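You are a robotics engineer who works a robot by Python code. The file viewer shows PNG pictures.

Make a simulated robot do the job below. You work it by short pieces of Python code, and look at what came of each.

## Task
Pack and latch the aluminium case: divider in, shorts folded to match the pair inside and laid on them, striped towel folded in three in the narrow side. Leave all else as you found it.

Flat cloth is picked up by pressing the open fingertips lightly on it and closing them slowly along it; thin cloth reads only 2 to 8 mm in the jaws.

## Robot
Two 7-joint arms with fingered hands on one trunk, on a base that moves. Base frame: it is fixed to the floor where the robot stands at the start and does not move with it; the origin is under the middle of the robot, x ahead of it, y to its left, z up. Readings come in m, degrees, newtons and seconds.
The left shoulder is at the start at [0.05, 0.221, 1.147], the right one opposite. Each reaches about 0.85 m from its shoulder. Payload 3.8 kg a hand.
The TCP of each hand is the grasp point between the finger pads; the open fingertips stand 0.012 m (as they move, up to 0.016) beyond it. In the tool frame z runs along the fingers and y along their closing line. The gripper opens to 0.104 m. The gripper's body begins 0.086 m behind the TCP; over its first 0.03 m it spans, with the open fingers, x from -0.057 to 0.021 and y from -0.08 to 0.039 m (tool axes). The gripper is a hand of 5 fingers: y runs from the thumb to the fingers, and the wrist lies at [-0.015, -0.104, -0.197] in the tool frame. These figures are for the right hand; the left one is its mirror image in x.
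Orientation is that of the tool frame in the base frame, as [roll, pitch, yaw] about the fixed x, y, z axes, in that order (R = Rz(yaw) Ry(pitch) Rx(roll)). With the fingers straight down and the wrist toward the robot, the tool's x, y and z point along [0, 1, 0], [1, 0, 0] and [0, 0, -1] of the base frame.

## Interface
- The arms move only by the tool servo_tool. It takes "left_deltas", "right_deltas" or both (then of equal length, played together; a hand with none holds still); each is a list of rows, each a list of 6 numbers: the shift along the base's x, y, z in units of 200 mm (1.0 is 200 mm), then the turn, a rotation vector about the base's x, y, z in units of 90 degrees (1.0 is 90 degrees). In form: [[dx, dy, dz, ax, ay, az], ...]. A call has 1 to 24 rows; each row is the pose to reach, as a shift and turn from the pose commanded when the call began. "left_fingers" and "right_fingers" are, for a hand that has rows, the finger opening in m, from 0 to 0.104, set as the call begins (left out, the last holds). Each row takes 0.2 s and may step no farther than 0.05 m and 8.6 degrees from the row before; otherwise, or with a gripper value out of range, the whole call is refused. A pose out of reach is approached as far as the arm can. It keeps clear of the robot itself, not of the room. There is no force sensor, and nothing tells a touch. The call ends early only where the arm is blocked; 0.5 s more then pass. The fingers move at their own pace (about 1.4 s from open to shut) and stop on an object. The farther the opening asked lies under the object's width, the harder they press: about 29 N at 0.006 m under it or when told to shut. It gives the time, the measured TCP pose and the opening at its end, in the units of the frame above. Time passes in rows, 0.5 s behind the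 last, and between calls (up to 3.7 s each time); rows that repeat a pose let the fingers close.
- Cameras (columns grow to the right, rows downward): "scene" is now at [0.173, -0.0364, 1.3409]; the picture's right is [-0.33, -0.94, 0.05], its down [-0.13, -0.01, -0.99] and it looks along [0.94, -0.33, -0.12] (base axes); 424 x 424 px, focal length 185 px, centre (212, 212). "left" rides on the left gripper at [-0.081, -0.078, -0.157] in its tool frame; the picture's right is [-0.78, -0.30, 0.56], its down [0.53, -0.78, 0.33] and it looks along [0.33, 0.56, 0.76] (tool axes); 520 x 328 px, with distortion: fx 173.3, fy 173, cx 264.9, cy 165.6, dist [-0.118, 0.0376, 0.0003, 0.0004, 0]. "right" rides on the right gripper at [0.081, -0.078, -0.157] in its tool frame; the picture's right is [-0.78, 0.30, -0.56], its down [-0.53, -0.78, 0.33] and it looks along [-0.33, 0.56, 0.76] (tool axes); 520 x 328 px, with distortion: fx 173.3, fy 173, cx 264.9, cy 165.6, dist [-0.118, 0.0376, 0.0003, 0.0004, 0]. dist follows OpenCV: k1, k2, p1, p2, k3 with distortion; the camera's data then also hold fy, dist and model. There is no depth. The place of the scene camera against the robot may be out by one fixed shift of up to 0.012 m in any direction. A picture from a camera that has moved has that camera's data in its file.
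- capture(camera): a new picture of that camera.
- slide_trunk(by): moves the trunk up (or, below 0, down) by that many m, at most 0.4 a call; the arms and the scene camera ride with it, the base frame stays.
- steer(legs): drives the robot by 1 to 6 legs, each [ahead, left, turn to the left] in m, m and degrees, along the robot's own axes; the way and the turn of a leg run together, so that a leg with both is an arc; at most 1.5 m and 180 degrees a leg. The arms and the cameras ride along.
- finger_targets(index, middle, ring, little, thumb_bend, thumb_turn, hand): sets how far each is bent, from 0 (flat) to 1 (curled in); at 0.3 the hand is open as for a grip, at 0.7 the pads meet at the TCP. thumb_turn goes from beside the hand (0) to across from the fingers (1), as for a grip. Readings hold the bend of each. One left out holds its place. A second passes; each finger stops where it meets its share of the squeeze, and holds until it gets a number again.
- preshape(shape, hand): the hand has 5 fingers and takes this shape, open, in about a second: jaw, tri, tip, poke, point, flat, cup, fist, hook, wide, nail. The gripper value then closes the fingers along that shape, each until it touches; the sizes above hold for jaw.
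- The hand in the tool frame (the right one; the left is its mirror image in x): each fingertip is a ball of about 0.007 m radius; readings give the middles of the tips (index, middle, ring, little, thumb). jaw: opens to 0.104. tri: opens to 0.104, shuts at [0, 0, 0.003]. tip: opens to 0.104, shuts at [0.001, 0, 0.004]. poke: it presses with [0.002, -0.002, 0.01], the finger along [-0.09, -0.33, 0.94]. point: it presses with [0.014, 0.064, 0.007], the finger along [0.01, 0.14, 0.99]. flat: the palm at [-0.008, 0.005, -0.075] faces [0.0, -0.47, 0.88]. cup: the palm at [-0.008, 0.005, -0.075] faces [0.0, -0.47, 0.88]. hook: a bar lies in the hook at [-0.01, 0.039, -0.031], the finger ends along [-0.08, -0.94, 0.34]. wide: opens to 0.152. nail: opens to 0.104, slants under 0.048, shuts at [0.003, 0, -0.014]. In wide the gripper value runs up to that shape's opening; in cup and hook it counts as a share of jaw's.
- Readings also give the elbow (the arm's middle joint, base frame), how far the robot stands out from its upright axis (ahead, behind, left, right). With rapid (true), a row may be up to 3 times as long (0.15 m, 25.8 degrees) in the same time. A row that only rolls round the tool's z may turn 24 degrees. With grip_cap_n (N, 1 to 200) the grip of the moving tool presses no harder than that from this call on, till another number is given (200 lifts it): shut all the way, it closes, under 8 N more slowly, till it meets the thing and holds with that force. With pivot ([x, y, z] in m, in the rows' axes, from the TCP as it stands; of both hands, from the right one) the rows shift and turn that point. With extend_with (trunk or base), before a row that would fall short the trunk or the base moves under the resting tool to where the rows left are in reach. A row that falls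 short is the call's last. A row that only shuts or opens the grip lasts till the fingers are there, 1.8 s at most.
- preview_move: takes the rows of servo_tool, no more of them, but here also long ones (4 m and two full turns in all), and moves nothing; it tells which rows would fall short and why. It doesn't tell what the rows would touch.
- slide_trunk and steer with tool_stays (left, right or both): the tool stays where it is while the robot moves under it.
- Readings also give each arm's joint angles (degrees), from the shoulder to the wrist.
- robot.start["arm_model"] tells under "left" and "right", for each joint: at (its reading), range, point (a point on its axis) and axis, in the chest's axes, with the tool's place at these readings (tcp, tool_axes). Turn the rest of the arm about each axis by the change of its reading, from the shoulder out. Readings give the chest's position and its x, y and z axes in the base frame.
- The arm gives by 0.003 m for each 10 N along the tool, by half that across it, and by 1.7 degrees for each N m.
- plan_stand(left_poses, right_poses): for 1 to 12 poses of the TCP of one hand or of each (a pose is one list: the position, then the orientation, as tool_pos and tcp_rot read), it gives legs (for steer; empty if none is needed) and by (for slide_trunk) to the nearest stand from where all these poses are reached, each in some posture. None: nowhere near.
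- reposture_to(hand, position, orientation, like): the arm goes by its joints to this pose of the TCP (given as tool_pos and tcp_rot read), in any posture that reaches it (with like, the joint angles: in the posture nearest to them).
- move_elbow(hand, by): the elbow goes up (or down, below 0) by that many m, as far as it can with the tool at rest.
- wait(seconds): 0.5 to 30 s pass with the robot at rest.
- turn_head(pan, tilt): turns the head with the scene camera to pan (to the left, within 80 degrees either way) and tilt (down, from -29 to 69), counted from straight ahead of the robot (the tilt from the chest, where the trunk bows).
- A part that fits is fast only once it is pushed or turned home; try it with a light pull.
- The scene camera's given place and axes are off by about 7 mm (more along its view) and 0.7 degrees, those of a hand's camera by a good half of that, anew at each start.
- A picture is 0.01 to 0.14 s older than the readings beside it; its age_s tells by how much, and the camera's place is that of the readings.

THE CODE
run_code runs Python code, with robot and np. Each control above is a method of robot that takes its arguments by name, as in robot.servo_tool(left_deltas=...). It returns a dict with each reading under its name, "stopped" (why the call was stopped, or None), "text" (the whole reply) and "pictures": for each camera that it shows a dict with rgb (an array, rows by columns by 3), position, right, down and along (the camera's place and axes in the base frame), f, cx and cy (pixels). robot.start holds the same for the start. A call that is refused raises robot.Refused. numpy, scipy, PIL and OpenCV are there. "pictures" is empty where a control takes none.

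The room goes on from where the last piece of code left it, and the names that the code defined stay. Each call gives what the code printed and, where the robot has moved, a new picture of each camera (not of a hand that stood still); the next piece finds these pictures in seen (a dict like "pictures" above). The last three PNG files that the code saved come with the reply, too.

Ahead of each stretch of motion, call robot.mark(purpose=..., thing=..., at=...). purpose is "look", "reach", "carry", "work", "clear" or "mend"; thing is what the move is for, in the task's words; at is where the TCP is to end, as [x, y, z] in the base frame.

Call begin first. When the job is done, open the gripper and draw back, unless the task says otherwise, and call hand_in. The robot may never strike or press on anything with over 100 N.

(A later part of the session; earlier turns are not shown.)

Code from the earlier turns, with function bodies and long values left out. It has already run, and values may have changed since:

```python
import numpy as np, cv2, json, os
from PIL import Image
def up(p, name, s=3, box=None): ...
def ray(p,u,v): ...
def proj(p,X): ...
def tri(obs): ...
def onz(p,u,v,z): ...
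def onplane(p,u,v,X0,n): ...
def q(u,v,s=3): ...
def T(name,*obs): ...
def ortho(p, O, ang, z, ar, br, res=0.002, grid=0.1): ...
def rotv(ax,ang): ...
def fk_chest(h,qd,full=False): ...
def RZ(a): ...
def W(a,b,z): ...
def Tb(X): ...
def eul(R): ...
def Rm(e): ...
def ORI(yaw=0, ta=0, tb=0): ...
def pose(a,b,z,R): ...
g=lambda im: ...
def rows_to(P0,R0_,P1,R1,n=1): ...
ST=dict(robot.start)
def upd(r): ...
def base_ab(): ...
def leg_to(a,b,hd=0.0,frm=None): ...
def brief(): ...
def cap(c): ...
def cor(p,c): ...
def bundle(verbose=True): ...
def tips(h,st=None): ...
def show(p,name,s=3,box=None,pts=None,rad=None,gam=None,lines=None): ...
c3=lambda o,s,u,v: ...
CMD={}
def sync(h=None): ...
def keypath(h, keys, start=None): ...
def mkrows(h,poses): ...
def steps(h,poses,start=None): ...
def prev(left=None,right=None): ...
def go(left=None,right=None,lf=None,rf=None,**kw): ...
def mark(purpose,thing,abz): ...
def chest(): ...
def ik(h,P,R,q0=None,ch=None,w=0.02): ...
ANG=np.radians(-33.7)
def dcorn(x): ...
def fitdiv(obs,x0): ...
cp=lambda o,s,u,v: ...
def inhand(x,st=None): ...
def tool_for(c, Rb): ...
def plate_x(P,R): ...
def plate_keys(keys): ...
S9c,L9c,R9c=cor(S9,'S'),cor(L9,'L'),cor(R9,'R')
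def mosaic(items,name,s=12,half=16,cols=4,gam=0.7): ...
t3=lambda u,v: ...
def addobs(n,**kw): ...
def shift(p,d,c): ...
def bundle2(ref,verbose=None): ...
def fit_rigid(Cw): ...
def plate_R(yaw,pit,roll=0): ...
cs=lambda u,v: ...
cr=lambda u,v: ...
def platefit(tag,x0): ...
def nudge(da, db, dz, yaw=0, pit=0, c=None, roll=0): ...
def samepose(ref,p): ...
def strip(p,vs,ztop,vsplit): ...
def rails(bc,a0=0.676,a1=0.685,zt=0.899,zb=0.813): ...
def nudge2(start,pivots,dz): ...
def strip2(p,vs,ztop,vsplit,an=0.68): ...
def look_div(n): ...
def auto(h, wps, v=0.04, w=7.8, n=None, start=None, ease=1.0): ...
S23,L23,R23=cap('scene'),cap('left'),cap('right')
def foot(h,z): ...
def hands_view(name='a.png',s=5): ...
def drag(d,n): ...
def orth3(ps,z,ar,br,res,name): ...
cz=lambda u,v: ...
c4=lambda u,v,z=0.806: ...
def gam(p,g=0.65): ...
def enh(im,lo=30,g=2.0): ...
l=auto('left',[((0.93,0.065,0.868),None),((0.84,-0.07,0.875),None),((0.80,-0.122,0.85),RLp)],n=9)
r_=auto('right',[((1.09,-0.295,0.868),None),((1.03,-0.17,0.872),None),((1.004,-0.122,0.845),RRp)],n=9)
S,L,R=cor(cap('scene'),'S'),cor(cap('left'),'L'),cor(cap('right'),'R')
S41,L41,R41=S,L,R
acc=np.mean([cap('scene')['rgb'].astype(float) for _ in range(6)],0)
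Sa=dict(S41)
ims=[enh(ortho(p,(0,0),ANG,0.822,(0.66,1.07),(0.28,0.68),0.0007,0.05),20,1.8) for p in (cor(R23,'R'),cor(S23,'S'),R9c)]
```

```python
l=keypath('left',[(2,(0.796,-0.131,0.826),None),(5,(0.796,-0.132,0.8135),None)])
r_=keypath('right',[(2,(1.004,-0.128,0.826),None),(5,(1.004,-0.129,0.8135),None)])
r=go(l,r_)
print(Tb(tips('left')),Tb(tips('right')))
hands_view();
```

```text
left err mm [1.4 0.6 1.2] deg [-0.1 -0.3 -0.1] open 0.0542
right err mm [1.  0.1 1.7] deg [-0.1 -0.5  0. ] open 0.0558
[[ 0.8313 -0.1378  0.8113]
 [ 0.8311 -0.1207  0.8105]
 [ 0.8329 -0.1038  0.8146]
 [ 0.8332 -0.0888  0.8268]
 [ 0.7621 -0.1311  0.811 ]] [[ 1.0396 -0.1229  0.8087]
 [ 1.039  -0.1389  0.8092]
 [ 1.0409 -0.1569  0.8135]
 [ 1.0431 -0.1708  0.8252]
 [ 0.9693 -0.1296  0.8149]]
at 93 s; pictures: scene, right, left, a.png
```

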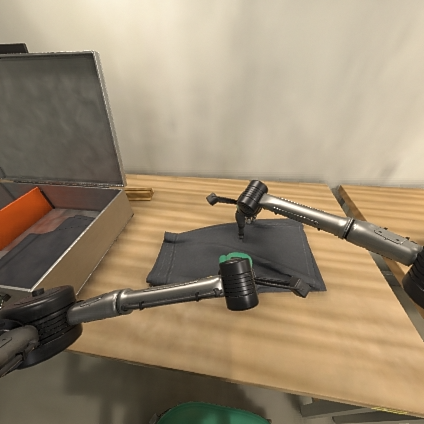

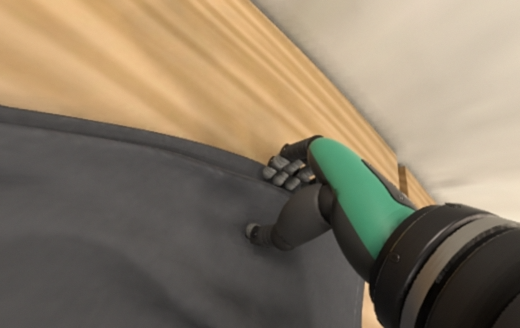

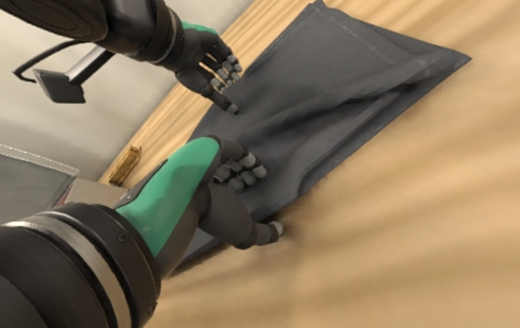

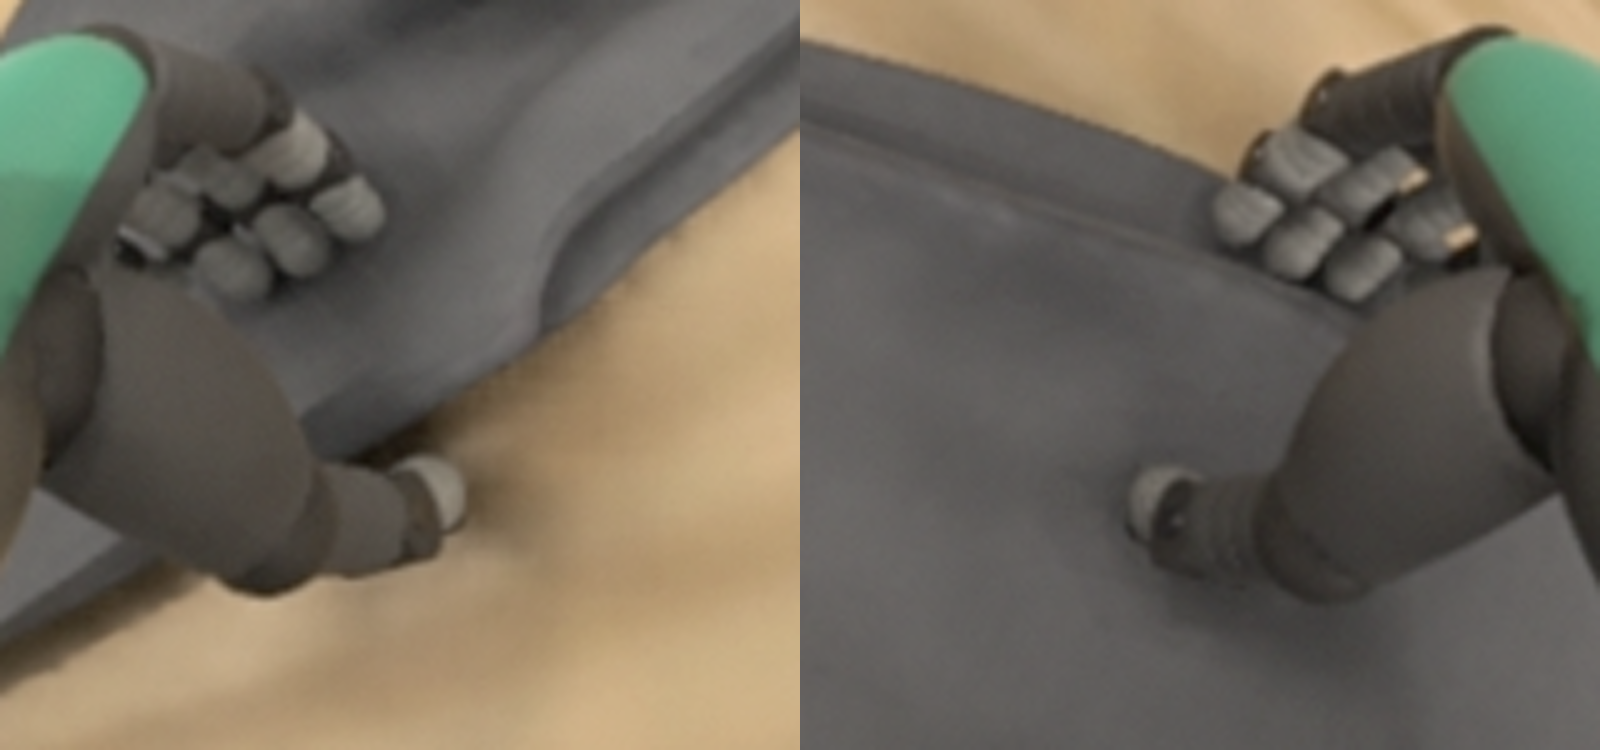

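```python
RRp=ORI(0,0,2)
l=keypath('left',[(2,(0.796,-0.132,0.812),None)])
r_=keypath('right',[(2,(1.004,-0.129,0.8103),RRp)])
r=go(l,r_)
print(Tb(tips('left')),Tb(tips('right')))
r=go([CMD['left']]*8,[CMD['right']]*8,lf=0,rf=0,grip_cap_n=7)
print(Tb(tips('left')),Tb(tips('right')))
hands_view();
```

```text
left err mm [1.4 0.6 2.3] deg [ 0.  -0.7  0.1] open 0.0542
right err mm [-0.7  0.1  3.6] deg [-0.1 -0.3  0. ] open 0.0561
[[ 0.8314 -0.1378  0.8111]
 [ 0.8312 -0.1207  0.8103]
 [ 0.8329 -0.1038  0.8145]
 [ 0.833  -0.0888  0.8267]
 [ 0.7622 -0.1313  0.8104]] [[ 1.0381 -0.1229  0.8085]
 [ 1.0384 -0.1392  0.8087]
 [ 1.0392 -0.1569  0.8133]
 [ 1.0411 -0.1708  0.8251]
 [ 0.9677 -0.1296  0.8125]]
left err mm [ 2.7 -0.1  4.1] deg [-0.  -0.6 -0.2] open 0.0145
right err mm [-0.3  0.3  3.5] deg [ 0.  -0.1  0.1] open 0.0113
[[ 0.8261 -0.137   0.8122]
 [ 0.8212 -0.1209  0.8126]
 [ 0.8013 -0.1039  0.8148]
 [ 0.8006 -0.09    0.8284]
 [ 0.7913 -0.132   0.8125]] [[ 1.0018 -0.123   0.8111]
 [ 1.005  -0.1398  0.81  ]
 [ 1.0053 -0.1558  0.8137]
 [ 1.006  -0.1705  0.8259]
 [ 0.9695 -0.1289  0.8118]]
at 97 s; pictures: scene, right, left, a.png
```

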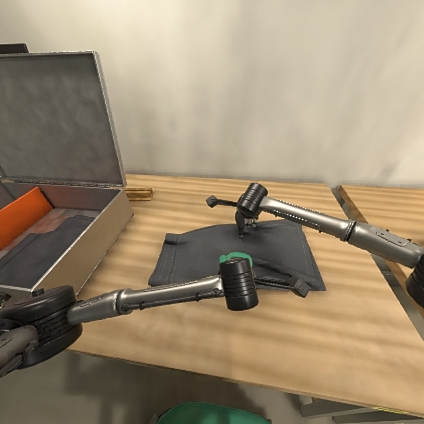

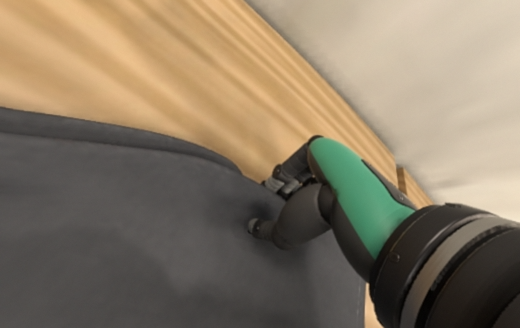

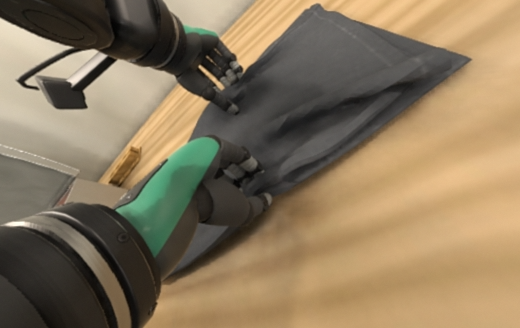

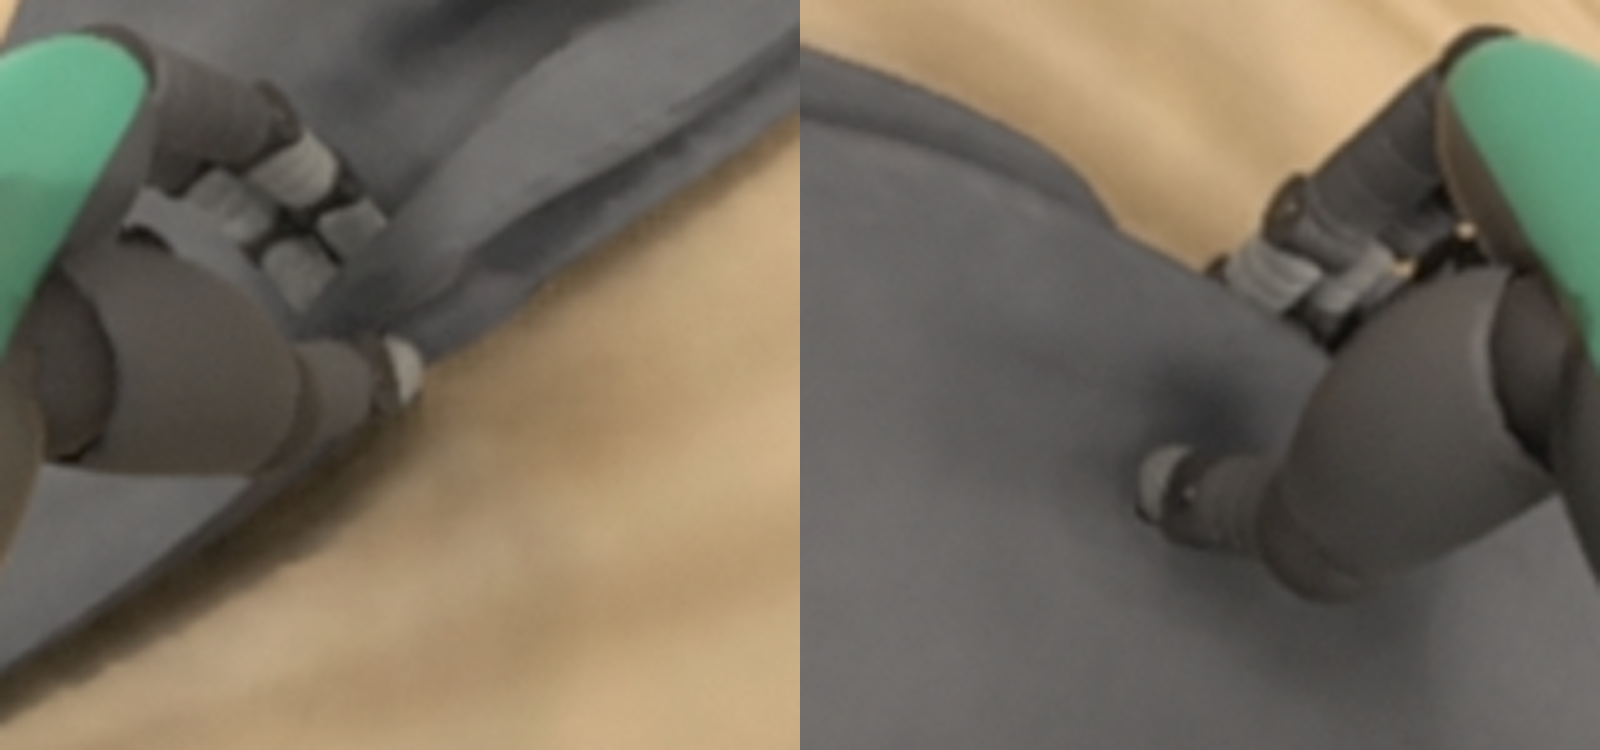

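```python
l=keypath('left',[(4,(0.797,-0.132,0.8135),None)])
r_=keypath('right',[(4,(1.002,-0.129,0.812),None)])
r=go(l,r_,lf=0,rf=0,grip_cap_n=22)
print(Tb(tips('left')),Tb(tips('right')))
hands_view();
```

```text
left err mm [3.1 2.3 0.6] deg [-0.1 -0.4 -0.1] open 0.0147
right err mm [-0.7  2.1  4.3] deg [-0.   0.3  0.2] open 0.0
[[ 0.8242 -0.1358  0.8098]
 [ 0.8221 -0.1195  0.8109]
 [ 0.8194 -0.1035  0.8145]
 [ 0.8213 -0.0874  0.826 ]
 [ 0.807  -0.1294  0.8149]] [[ 0.9972 -0.1211  0.8143]
 [ 0.9997 -0.1388  0.8132]
 [ 1.0011 -0.154   0.8164]
 [ 1.0037 -0.1687  0.8284]
 [ 0.9746 -0.1275  0.8141]]
at 99 s; pictures: scene, right, a.png
```

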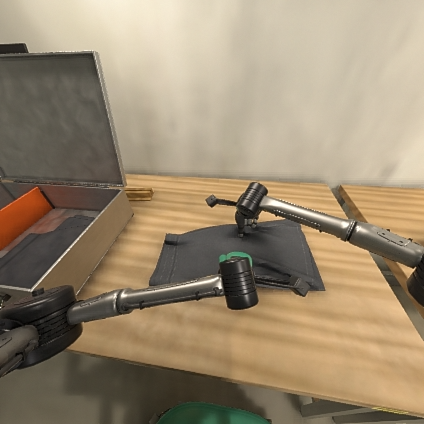

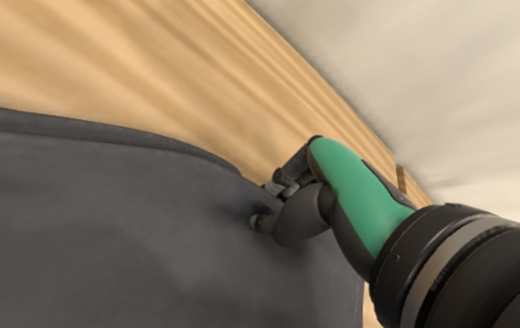

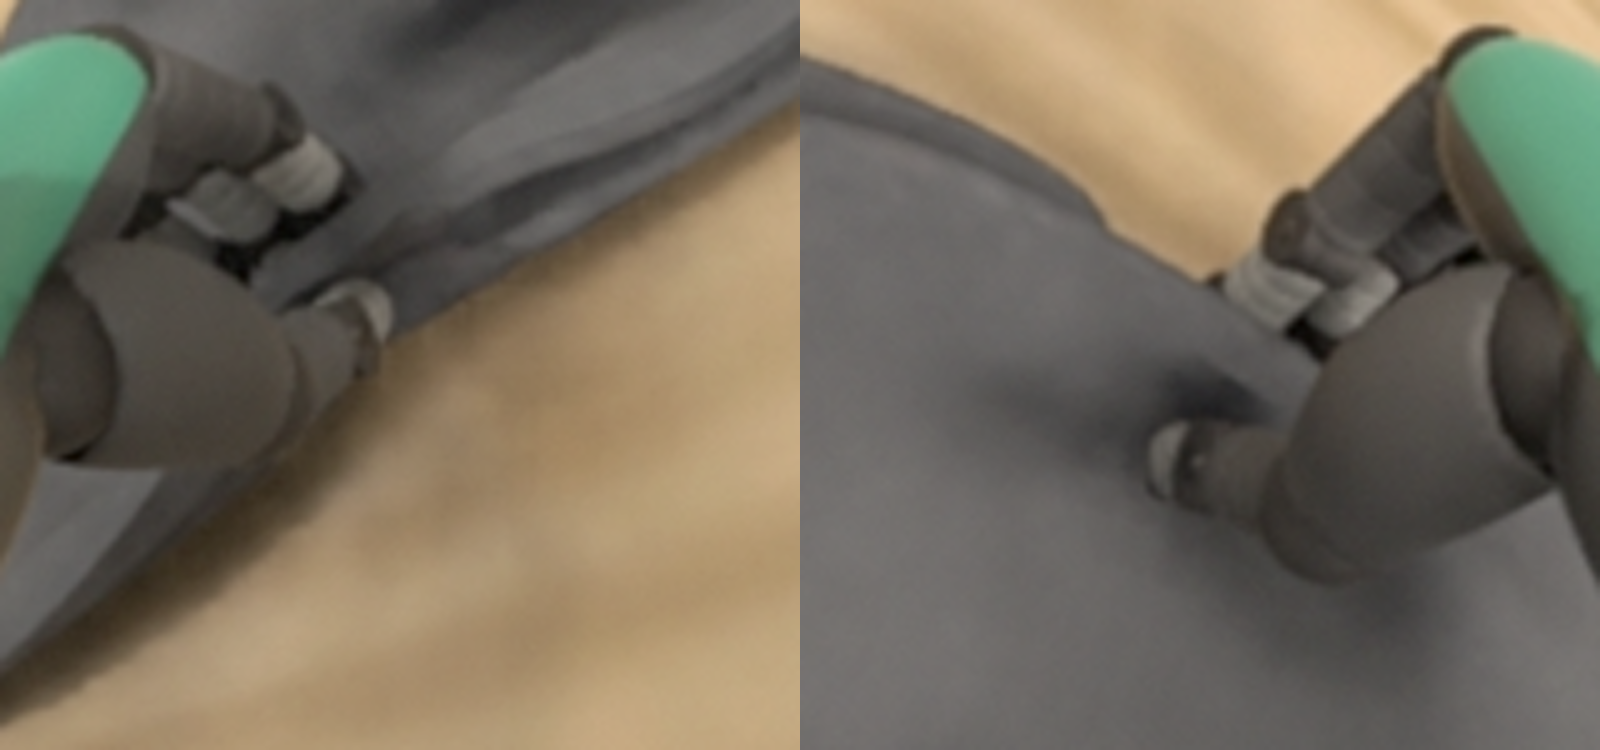

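```python
mark('carry','shorts',(0.94,0.36,0.86))
l=keypath('left',[(3,(0.797,-0.132,0.818),None),(8,(0.797,-0.132,0.868),None)])
r_=keypath('right',[(3,(1.002,-0.129,0.818),None),(8,(1.002,-0.129,0.868),None)])
r=go(l,r_)
print(Tb(tips('left')),Tb(tips('right')))
L,R=cap('left'),cap('right')
Image.fromarray(enh(np.hstack([show(L,None,3,(160,0,500,328)),show(R,None,3,(60,0,360,328))]),25,1.7)).save('a.png')
show(cap('scene'),'s.png',6,(130,160,350,310),gam=0.8)
```

```text
left err mm [ 3.1  2.2 -2.2] deg [ 0.   0.  -0.1] open 0.0146
right err mm [-0.3 -0.3 -1.8] deg [-0.   0.3 -0. ] open 0.0
[[ 0.8242 -0.1359  0.8613]
 [ 0.8221 -0.1196  0.8625]
 [ 0.8194 -0.1036  0.8661]
 [ 0.8213 -0.0875  0.8776]
 [ 0.807  -0.1295  0.8666]] [[ 1.0002 -0.1228  0.8643]
 [ 0.9997 -0.1409  0.8622]
 [ 1.0014 -0.1564  0.8663]
 [ 1.004  -0.1711  0.8783]
 [ 0.982  -0.1302  0.8646]]
at 101 s; pictures: scene, right, left, a.png, s.png
```

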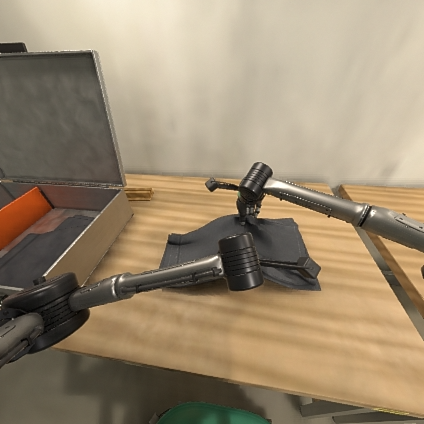

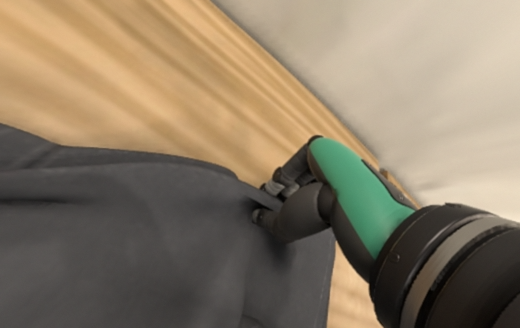

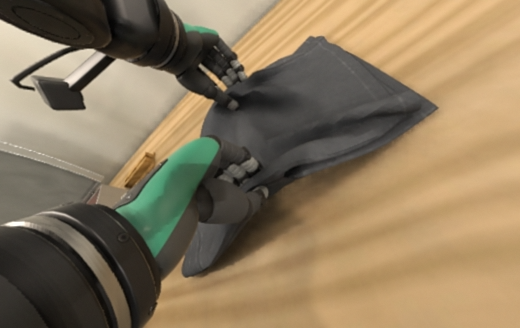

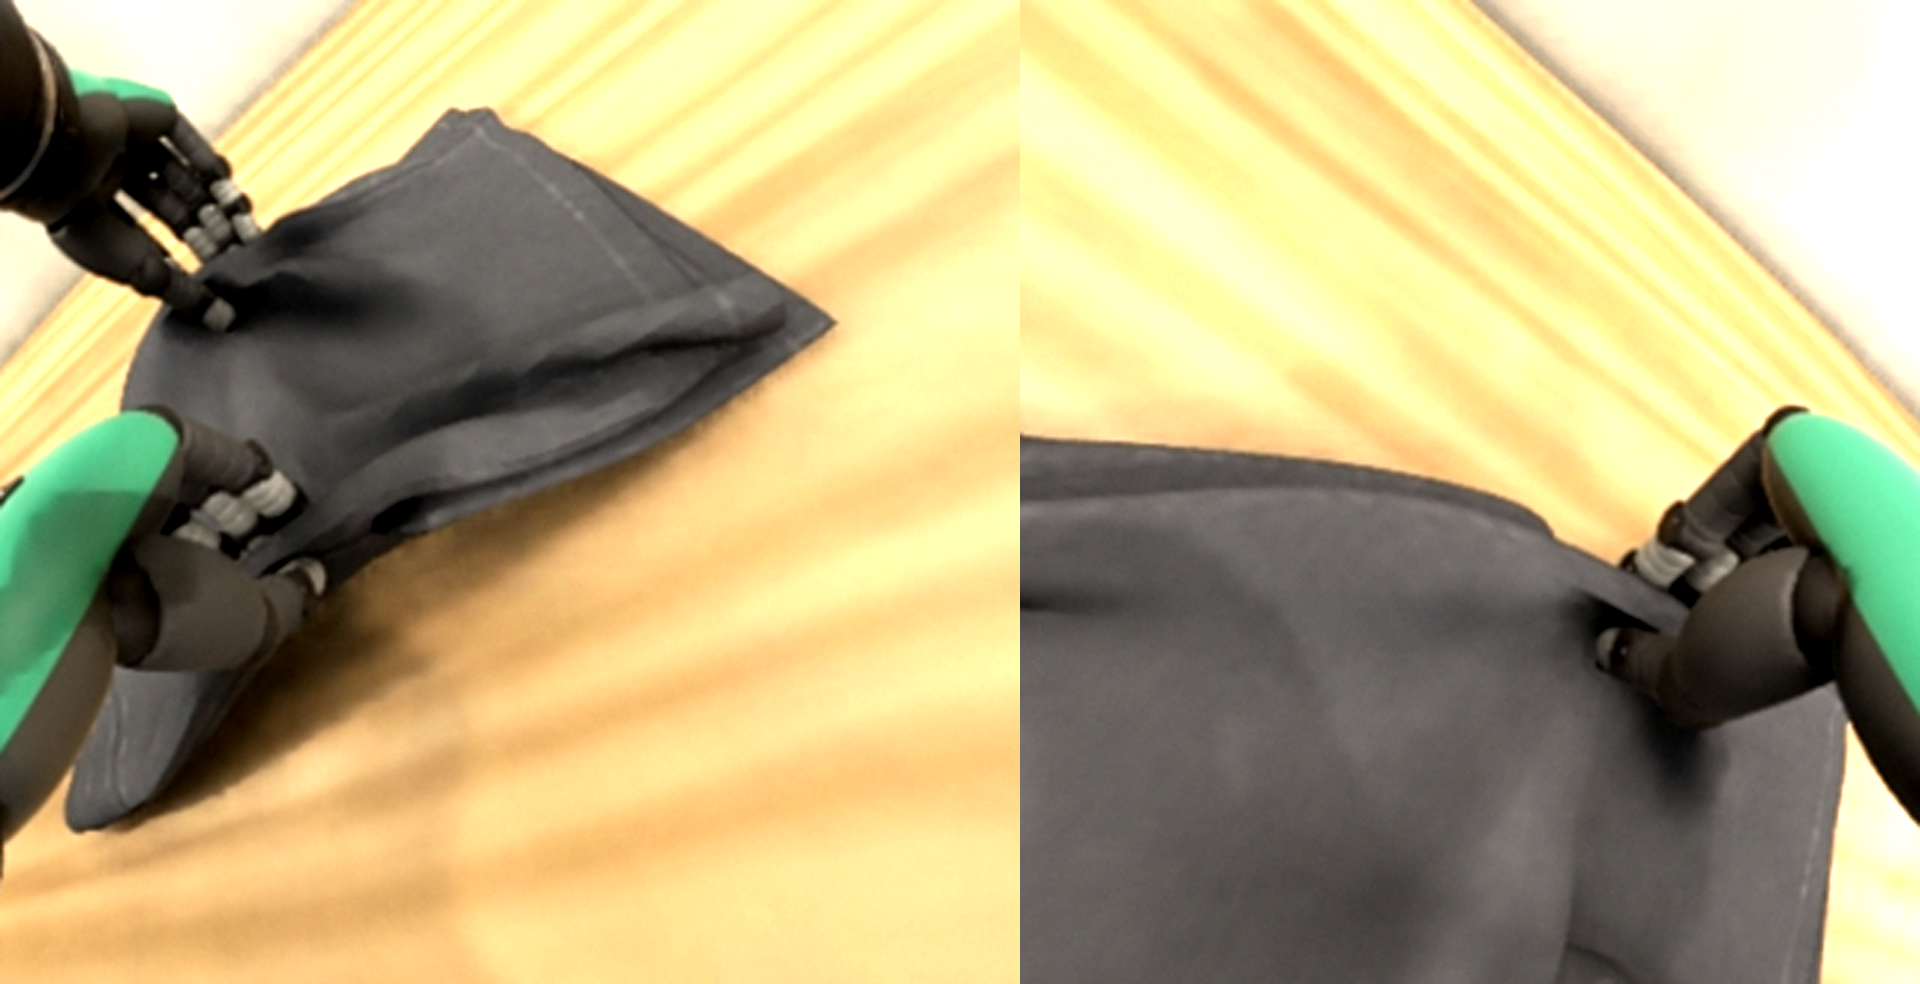

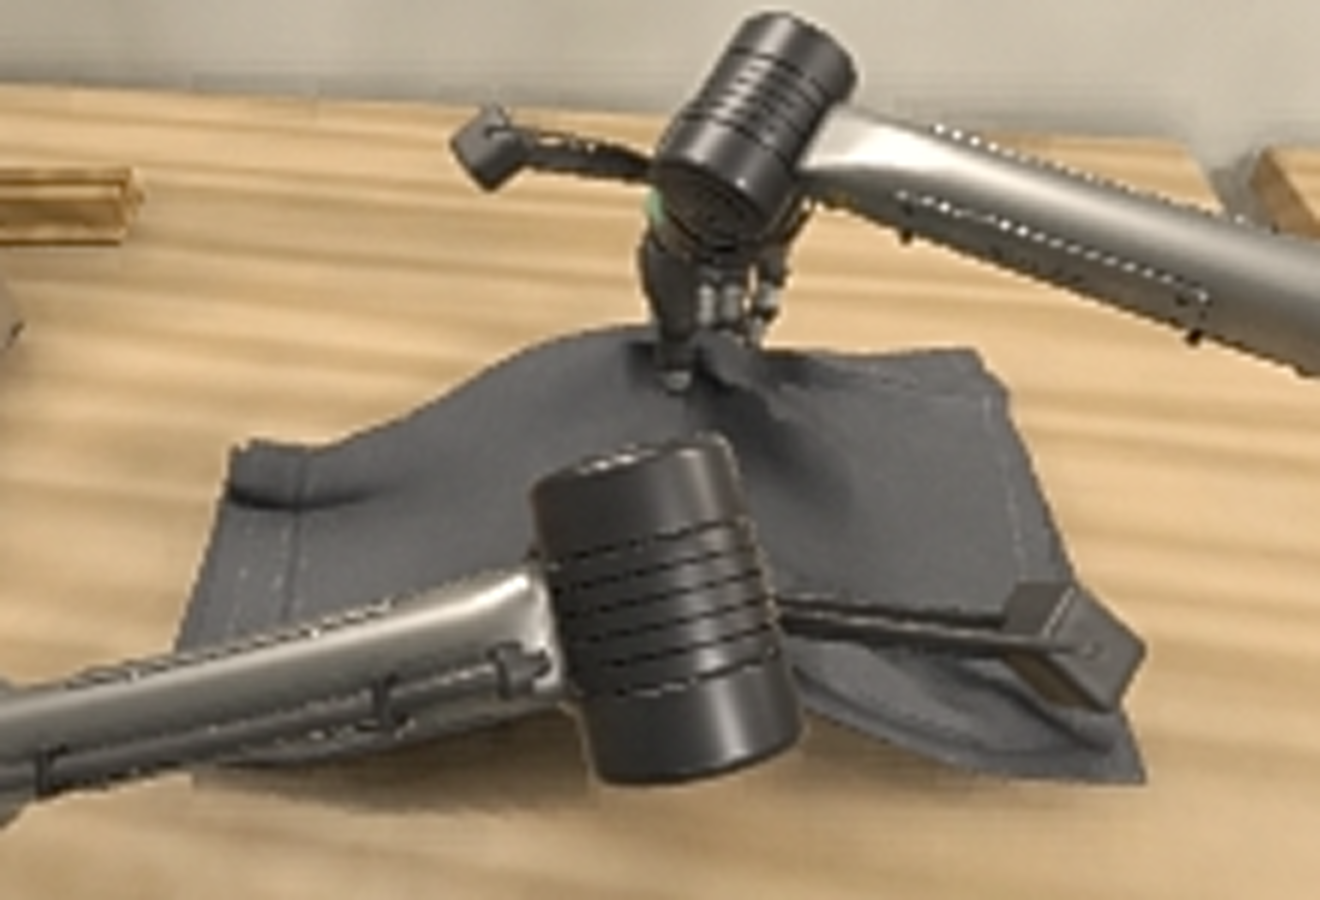

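```python
l=auto('left',[((0.797,-0.132,1.21),None)],v=0.028)
r_=auto('right',[((1.000,-0.129,1.21),ORI())],n=len(l))
rr=prev(l,r_); print(len(l))
for h,pp in(('left',l),('right',r_)):
    q0=ST[h+'_joints'] if h+'_joints' in ST else None
print([k for k in ST if 'joint' in k or 'elbow' in k])
```

```text
left steps (np.float64(0.0263), np.float64(0.0))
right steps (np.float64(0.0263), np.float64(0.15))
every row is in reach
14
['left_joint angles', 'left_elbow', 'right_joint angles', 'right_elbow', "left joints allow a turn about the tool's z of", "right joints allow a turn about the tool's z of"]
at 101 s; pictures: scene
```

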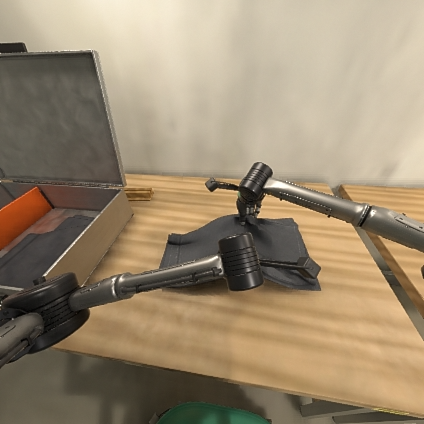

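```python
l=auto('left',[((0.797,-0.132,1.00),None),((0.785,-0.10,1.14),None),((0.765,-0.04,1.225),None)],v=0.028)
r_=auto('right',[((1.000,-0.129,1.00),ORI()),((0.988,-0.097,1.14),None),((0.968,-0.037,1.225),None)],n=len(l))
rr=prev(l,r_); print(len(l))
print(max(abs(np.linalg.norm(a[0]-b[0])-0.204) for a,b in zip(l,r_)))
if 'every row is in reach' in rr['text']:
    r=go(l,r_); brief()
    S,L,R=cor(cap('scene'),'S'),cor(cap('left'),'L'),cor(cap('right'),'R')
    show(S,'s.png',3,gam=0.8)
    Image.fromarray(enh(np.hstack([show(L,None,2),show(R,None,2)]),15,1.4)).save('a.png')
```

```text
left steps (np.float64(0.0274), np.float64(0.0))
right steps (np.float64(0.0274), np.float64(0.59))
every row is in reach
15
0.0015158306110225617
left err mm [ 2.2  1.4 -1. ] deg [-0.1  0.2 -0.2] open 0.0146
right err mm [-1.2  1.6 -1.4] deg [-0.2  0.2  0.1] open 0.0
t 104.4 stopped None base [ 0.373 -0.113  0.   ] chest [ 0.3829 -0.1123  1.1521] trunk [-0.224, 0.232]
left [ 0.7672 -0.0386  1.224 ] y [ 1.    -0.003 -0.003] z [-0.003 -0.002 -1.   ] open 0.0146 q [133.8, 40.6, -75.9, 114.0, 94.7, -102.5, 73.8] elb [0.61 0.28 1.29]
right [ 0.9668 -0.0354  1.2236] y [ 1.     0.002 -0.003] z [-0.003 -0.003 -1.   ] open 0.0 q [123.0, -4.9, -75.0, 46.5, -109.6, 93.2, -131.0] elb [ 0.68 -0.28  1.27]
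at 105 s; pictures: scene, right, left, s.png
```

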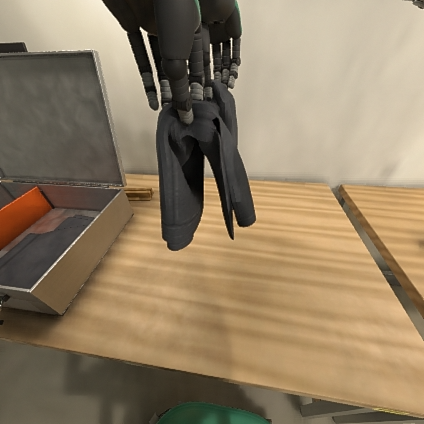

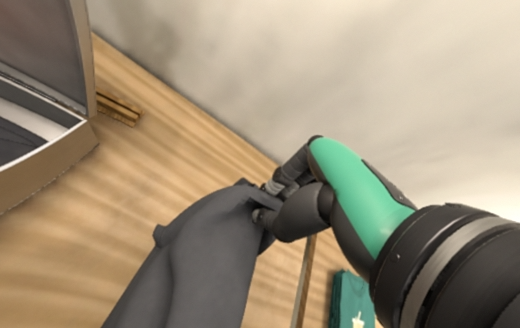

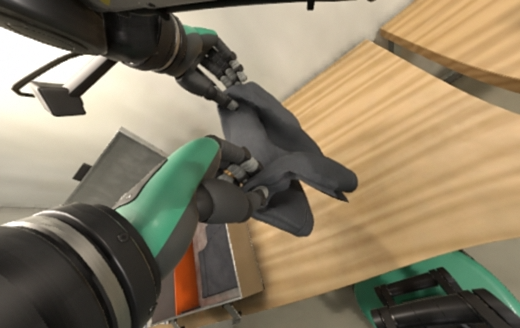

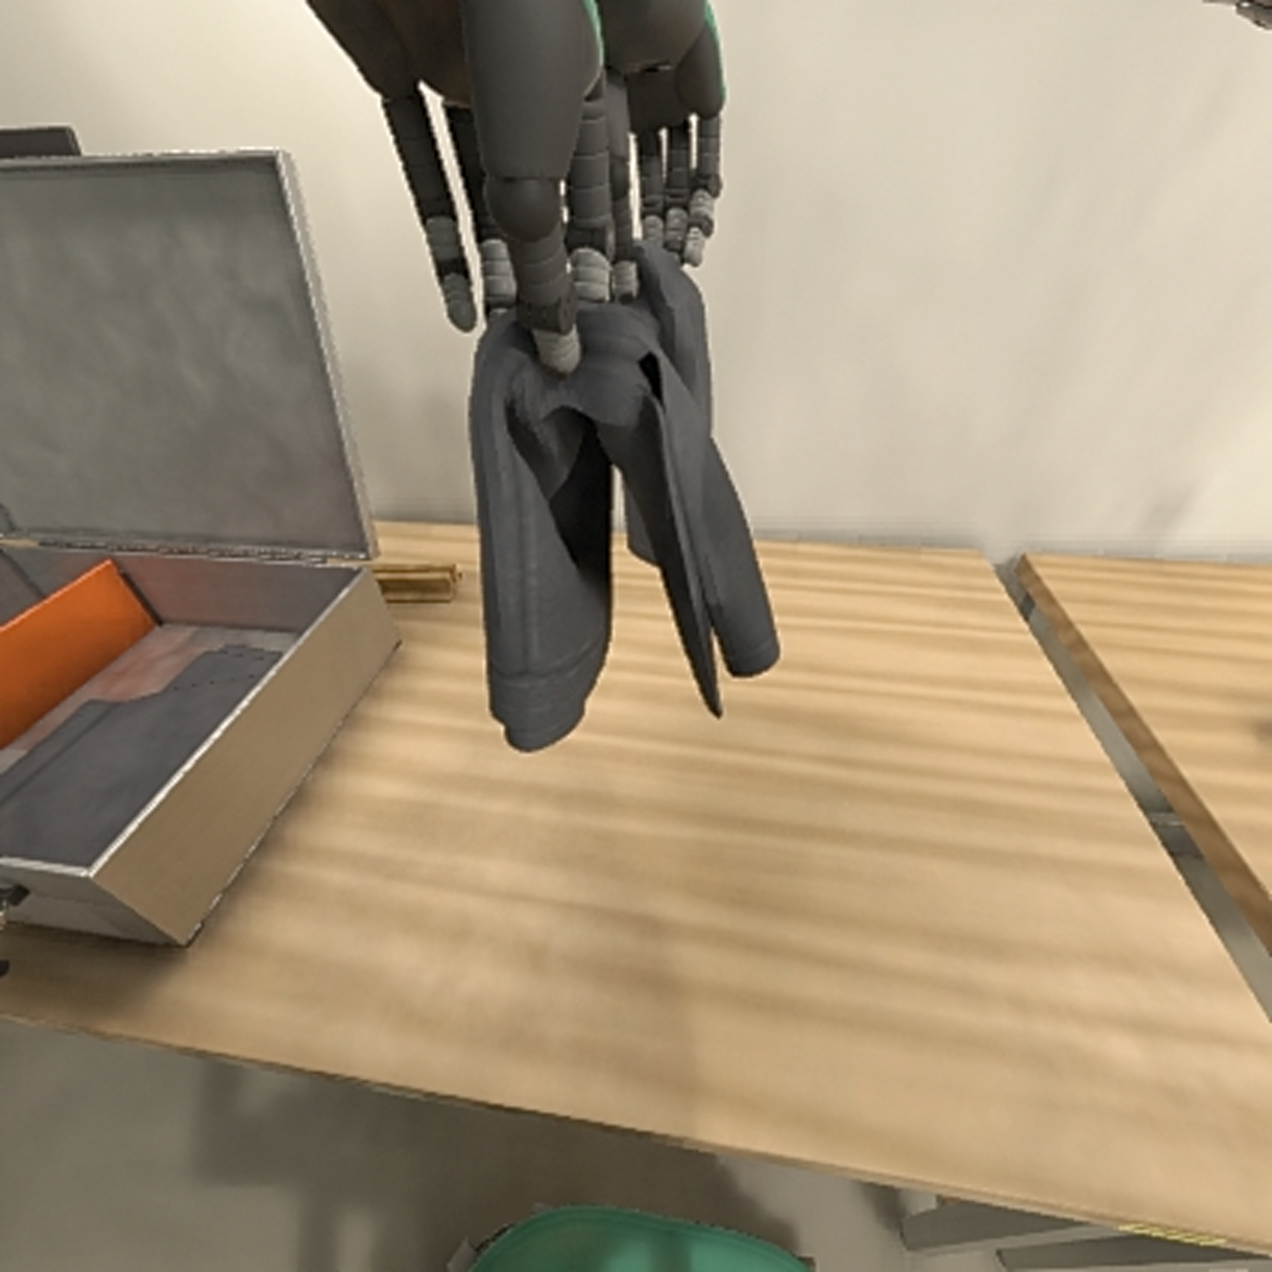

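```python
S42,L42,R42=S,L,R
show(L,'a.png',6,(200,60,380,260),gam=0.7)
show(R,'b.png',5,(80,160,320,328),gam=0.7)
```

```text
at 105 s; pictures: a.png, b.png
```

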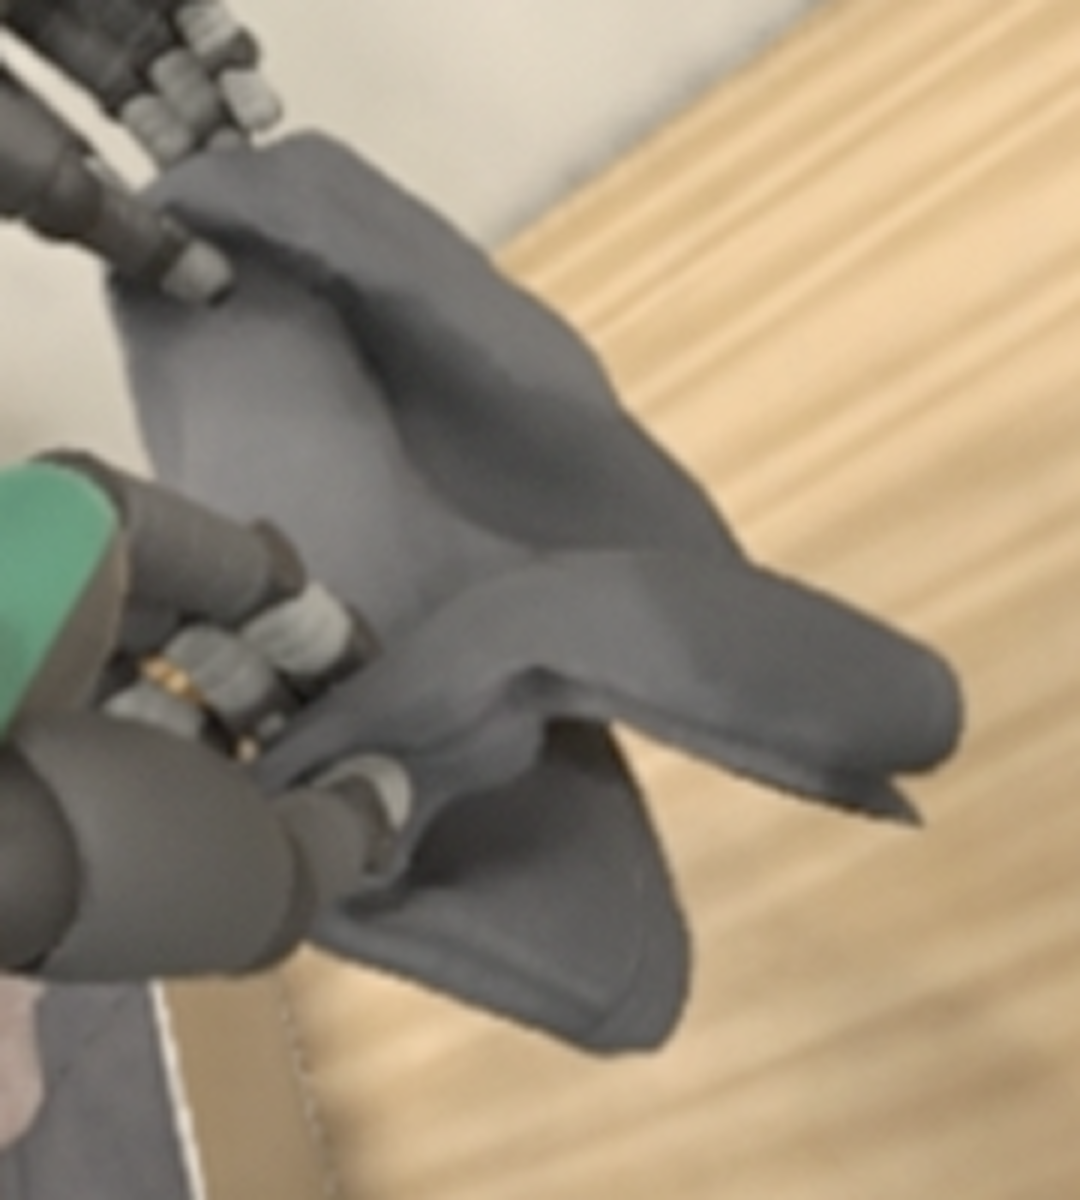

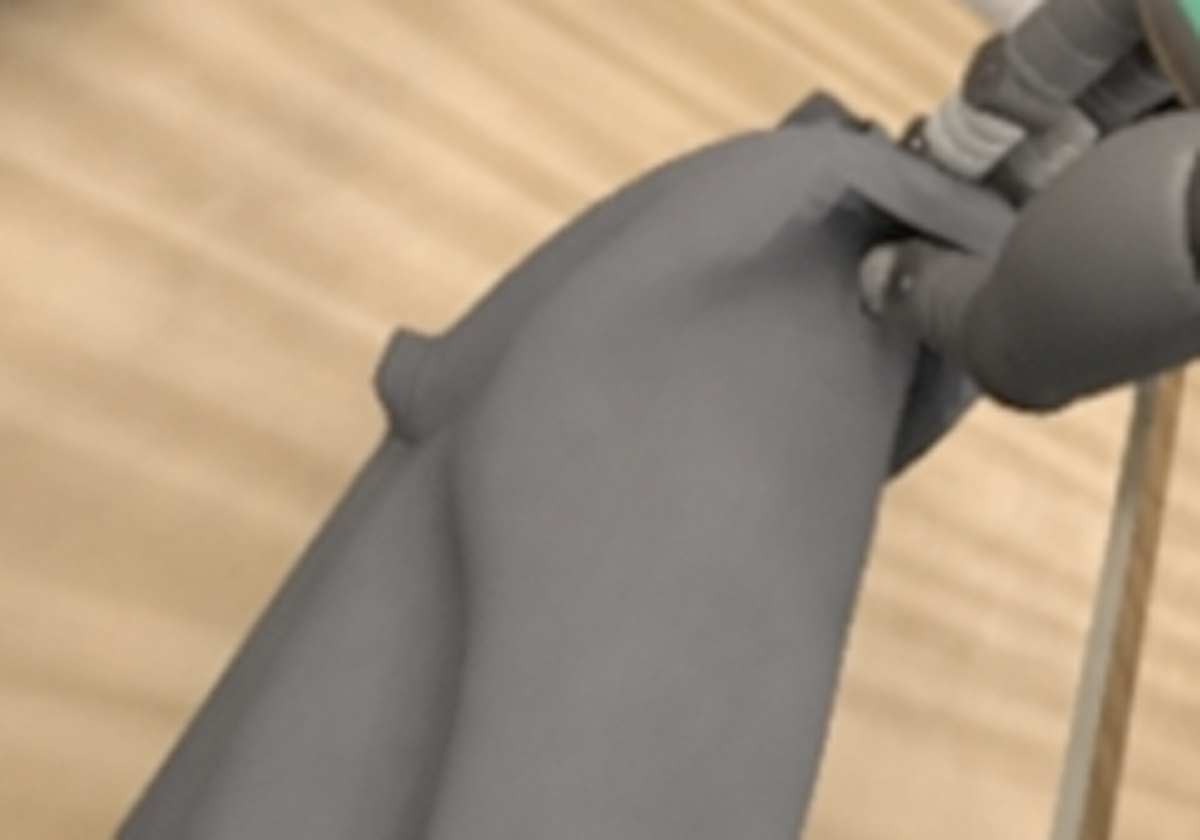

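```python
def T2(*obs):
    X,e=tri(obs); return np.round(Tb(X),3),np.round(e,4)
print('inner hem lower',T2((S42,*q(720,716)),(L42,*cp((200,60),6,920,825))))
print('top leg hem',T2((S42,*q(768,668)),(L42,*cp((200,60),6,955,740))))
print('waist near',T2((S42,*q(527,748)),(L42,*cp((200,60),6,662,1045))))
print('outer hem',T2((S42,*q(640,558)),(R42,*cp((80,160),5,822,92))))
print('outer hem?',T2((S42,*q(655,567)),(R42,*cp((80,160),5,822,92))))
for z in (0.97,1.0): print('waist far',z,Tb(onz(R42,*cp((80,160),5,380,380),z)))
```

```text
inner hem lower (array([ 0.765, -0.116,  1.029]), array([0.0002, 0.0002]))
top leg hem (array([ 0.774, -0.139,  1.062]), array([0.0011, 0.0011]))
waist near (array([ 0.742, -0.002,  1.01 ]), array([0.001, 0.001]))
outer hem (array([ 1.092, -0.056,  0.955]), array([0.04, 0.04]))
outer hem? (array([ 1.11 , -0.068,  0.929]), array([0.0359, 0.0359]))
waist far 0.97 [0.8955 0.0326 0.97  ]
waist far 1.0 [0.895  0.0336 1.    ]
at 105 s; pictures: none, as the robot has not moved
```

```python
for z in (1.0,1.03): print('outer hem',z,Tb(onz(R42,*cp((80,160),5,822,92),z)))
print('rot check: top of hand for ta=+15', Tb(-ORI(0,15,0)[:,2]), ' tb=+10',Tb(-ORI(0,0,10)[:,2]))
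def lay(off,b_end=0.372,z_end=0.858):
    da,db=off
    wl=[((0.730+da,0.742+db,1.13),None),((0.730+da,0.715+db,1.065),None),((0.730+da,0.62+db,1.025),None),((0.731+da,0.52+db,0.965),ORI(0,0,4)),((0.733+da,0.44+db,0.903),ORI(0,-3,8)),((0.734+da,b_end+db,z_end),ORI(0,-6,10))]
    wr=[((0.933+da,0.745+db,1.13),None),((0.933+da,0.718+db,1.065),None),((0.933+da,0.623+db,1.025),None),((0.934+da,0.523+db,0.965),None),((0.936+da,0.443+db,0.903),ORI(0,-4,0)),((0.937+da,b_end+0.003+db,z_end),ORI(0,-10,0))]
    return auto('left',wl,n=22),auto('right',wr,n=22)
a0,b0,_=base_ab()
for tb_ in (0.63,0.67):
    l,r_=lay((a0-0.335,b0-tb_)); prev(l,r_)
    for h,pp in(('left',l),('right',r_)):
        q0=None
        for P,R_ in pp: q0,e,pts=ik(h,P,R_,q0)
        print(h,np.round(q0),round(e,2),np.round(pts[[0,3,5]]-[a0-0.335,b0-tb_,0],3).tolist())
```

```text
outer hem 1.0 [ 1.0953 -0.0784  1.    ]
outer hem 1.03 [ 1.079  -0.0687  1.03  ]
rot check: top of hand for ta=+15 [ 0.     -0.2588  0.9659]  tb=+10 [0.1736 0.     0.9848]
left steps (np.float64(0.0276), np.float64(1.46))
right steps (np.float64(0.0276), np.float64(2.22))
every row is in reach
left [  96.  -19. -102.   74.   63.  -77.  101.] 0.0 [[0.385, 0.783, 1.147], [0.652, 0.73, 1.131], [0.665, 0.408, 1.068]]
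right [  90.   53.  -95.   96. -132.   62. -127.] 0.0 [[0.384, 0.479, 1.147], [0.58, 0.193, 1.118], [0.833, 0.395, 1.055]]
left steps (np.float64(0.0271), np.float64(1.44))
right steps (np.float64(0.0271), np.float64(2.19))
left hand would fall short: row 22 (row 22: joint 2 at its end (1 is at the shoulder); short by 0.016 m and 1.0 degrees; no clear posture reaches the last pose from here; it does with the base -0.071 m ahead and -0.071 to the left; it does with the tool turned by [-14.0, -3.0, 3.0] degrees about the base axes; with extend_with the robot looks for a place from which the rows are in reach)
left [ 82. -23. -90.  66.  47. -83.  93.] 10.03 [[0.385, 0.823, 1.147], [0.632, 0.75, 1.076], [0.664, 0.422, 1.066]]
right [  89.   58.  -93.   96. -130.   59. -132.] 0.0 [[0.384, 0.519, 1.147], [0.561, 0.218, 1.116], [0.833, 0.395, 1.055]]
at 108 s; pictures: scene
```

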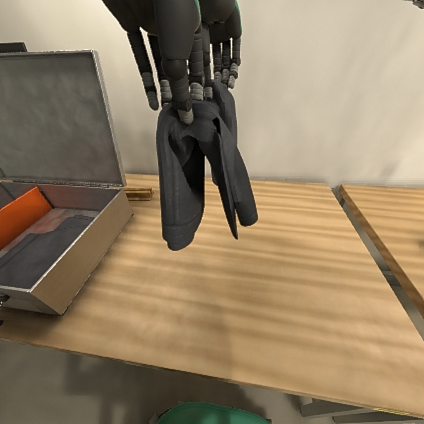

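```python
mark('carry','shorts',(0.933,0.70,1.225))
upd(robot.steer(legs=[leg_to(0.335,0.62,0.0)])); sync(); brief()
S,L,R=cor(cap('scene'),'S'),cor(cap('left'),'L'),cor(cap('right'),'R')
box=lambda z:[W(0.669,0.296,z),W(1.048,0.296,z),W(1.048,0.812,z),W(0.669,0.812,z),W(0.669,0.296,z)]
div=[W(0.675,0.647,0.915),W(1.042,0.647,0.915)]
show(S,'s.png',3,gam=0.8,lines=[box(0.923),div])
Image.fromarray(np.hstack([show(L,None,2,lines=[box(0.923),div],gam=0.8),show(R,None,2,lines=[box(0.923),div],gam=0.8)])).save('a.png')
```

```text
t 112.3 stopped None base [0.328 0.627 0.2  ] chest [0.3424 0.6298 1.1515] trunk [-0.224, 0.232]
left [0.7275 0.706  1.2232] y [ 1.     0.005 -0.003] z [-0.003 -0.004 -1.   ] open 0.0146 q [133.8, 40.6, -75.9, 113.9, 94.7, -102.5, 73.7] elb [0.57 1.02 1.29]
right [0.9278 0.7107 1.2231] y [ 1.     0.01  -0.003] z [-0.003 -0.005 -1.   ] open 0.0 q [123.1, -4.9, -75.0, 46.5, -109.6, 93.1, -131.0] elb [0.64 0.46 1.27]
at 113 s; pictures: scene, right, left, s.png
```

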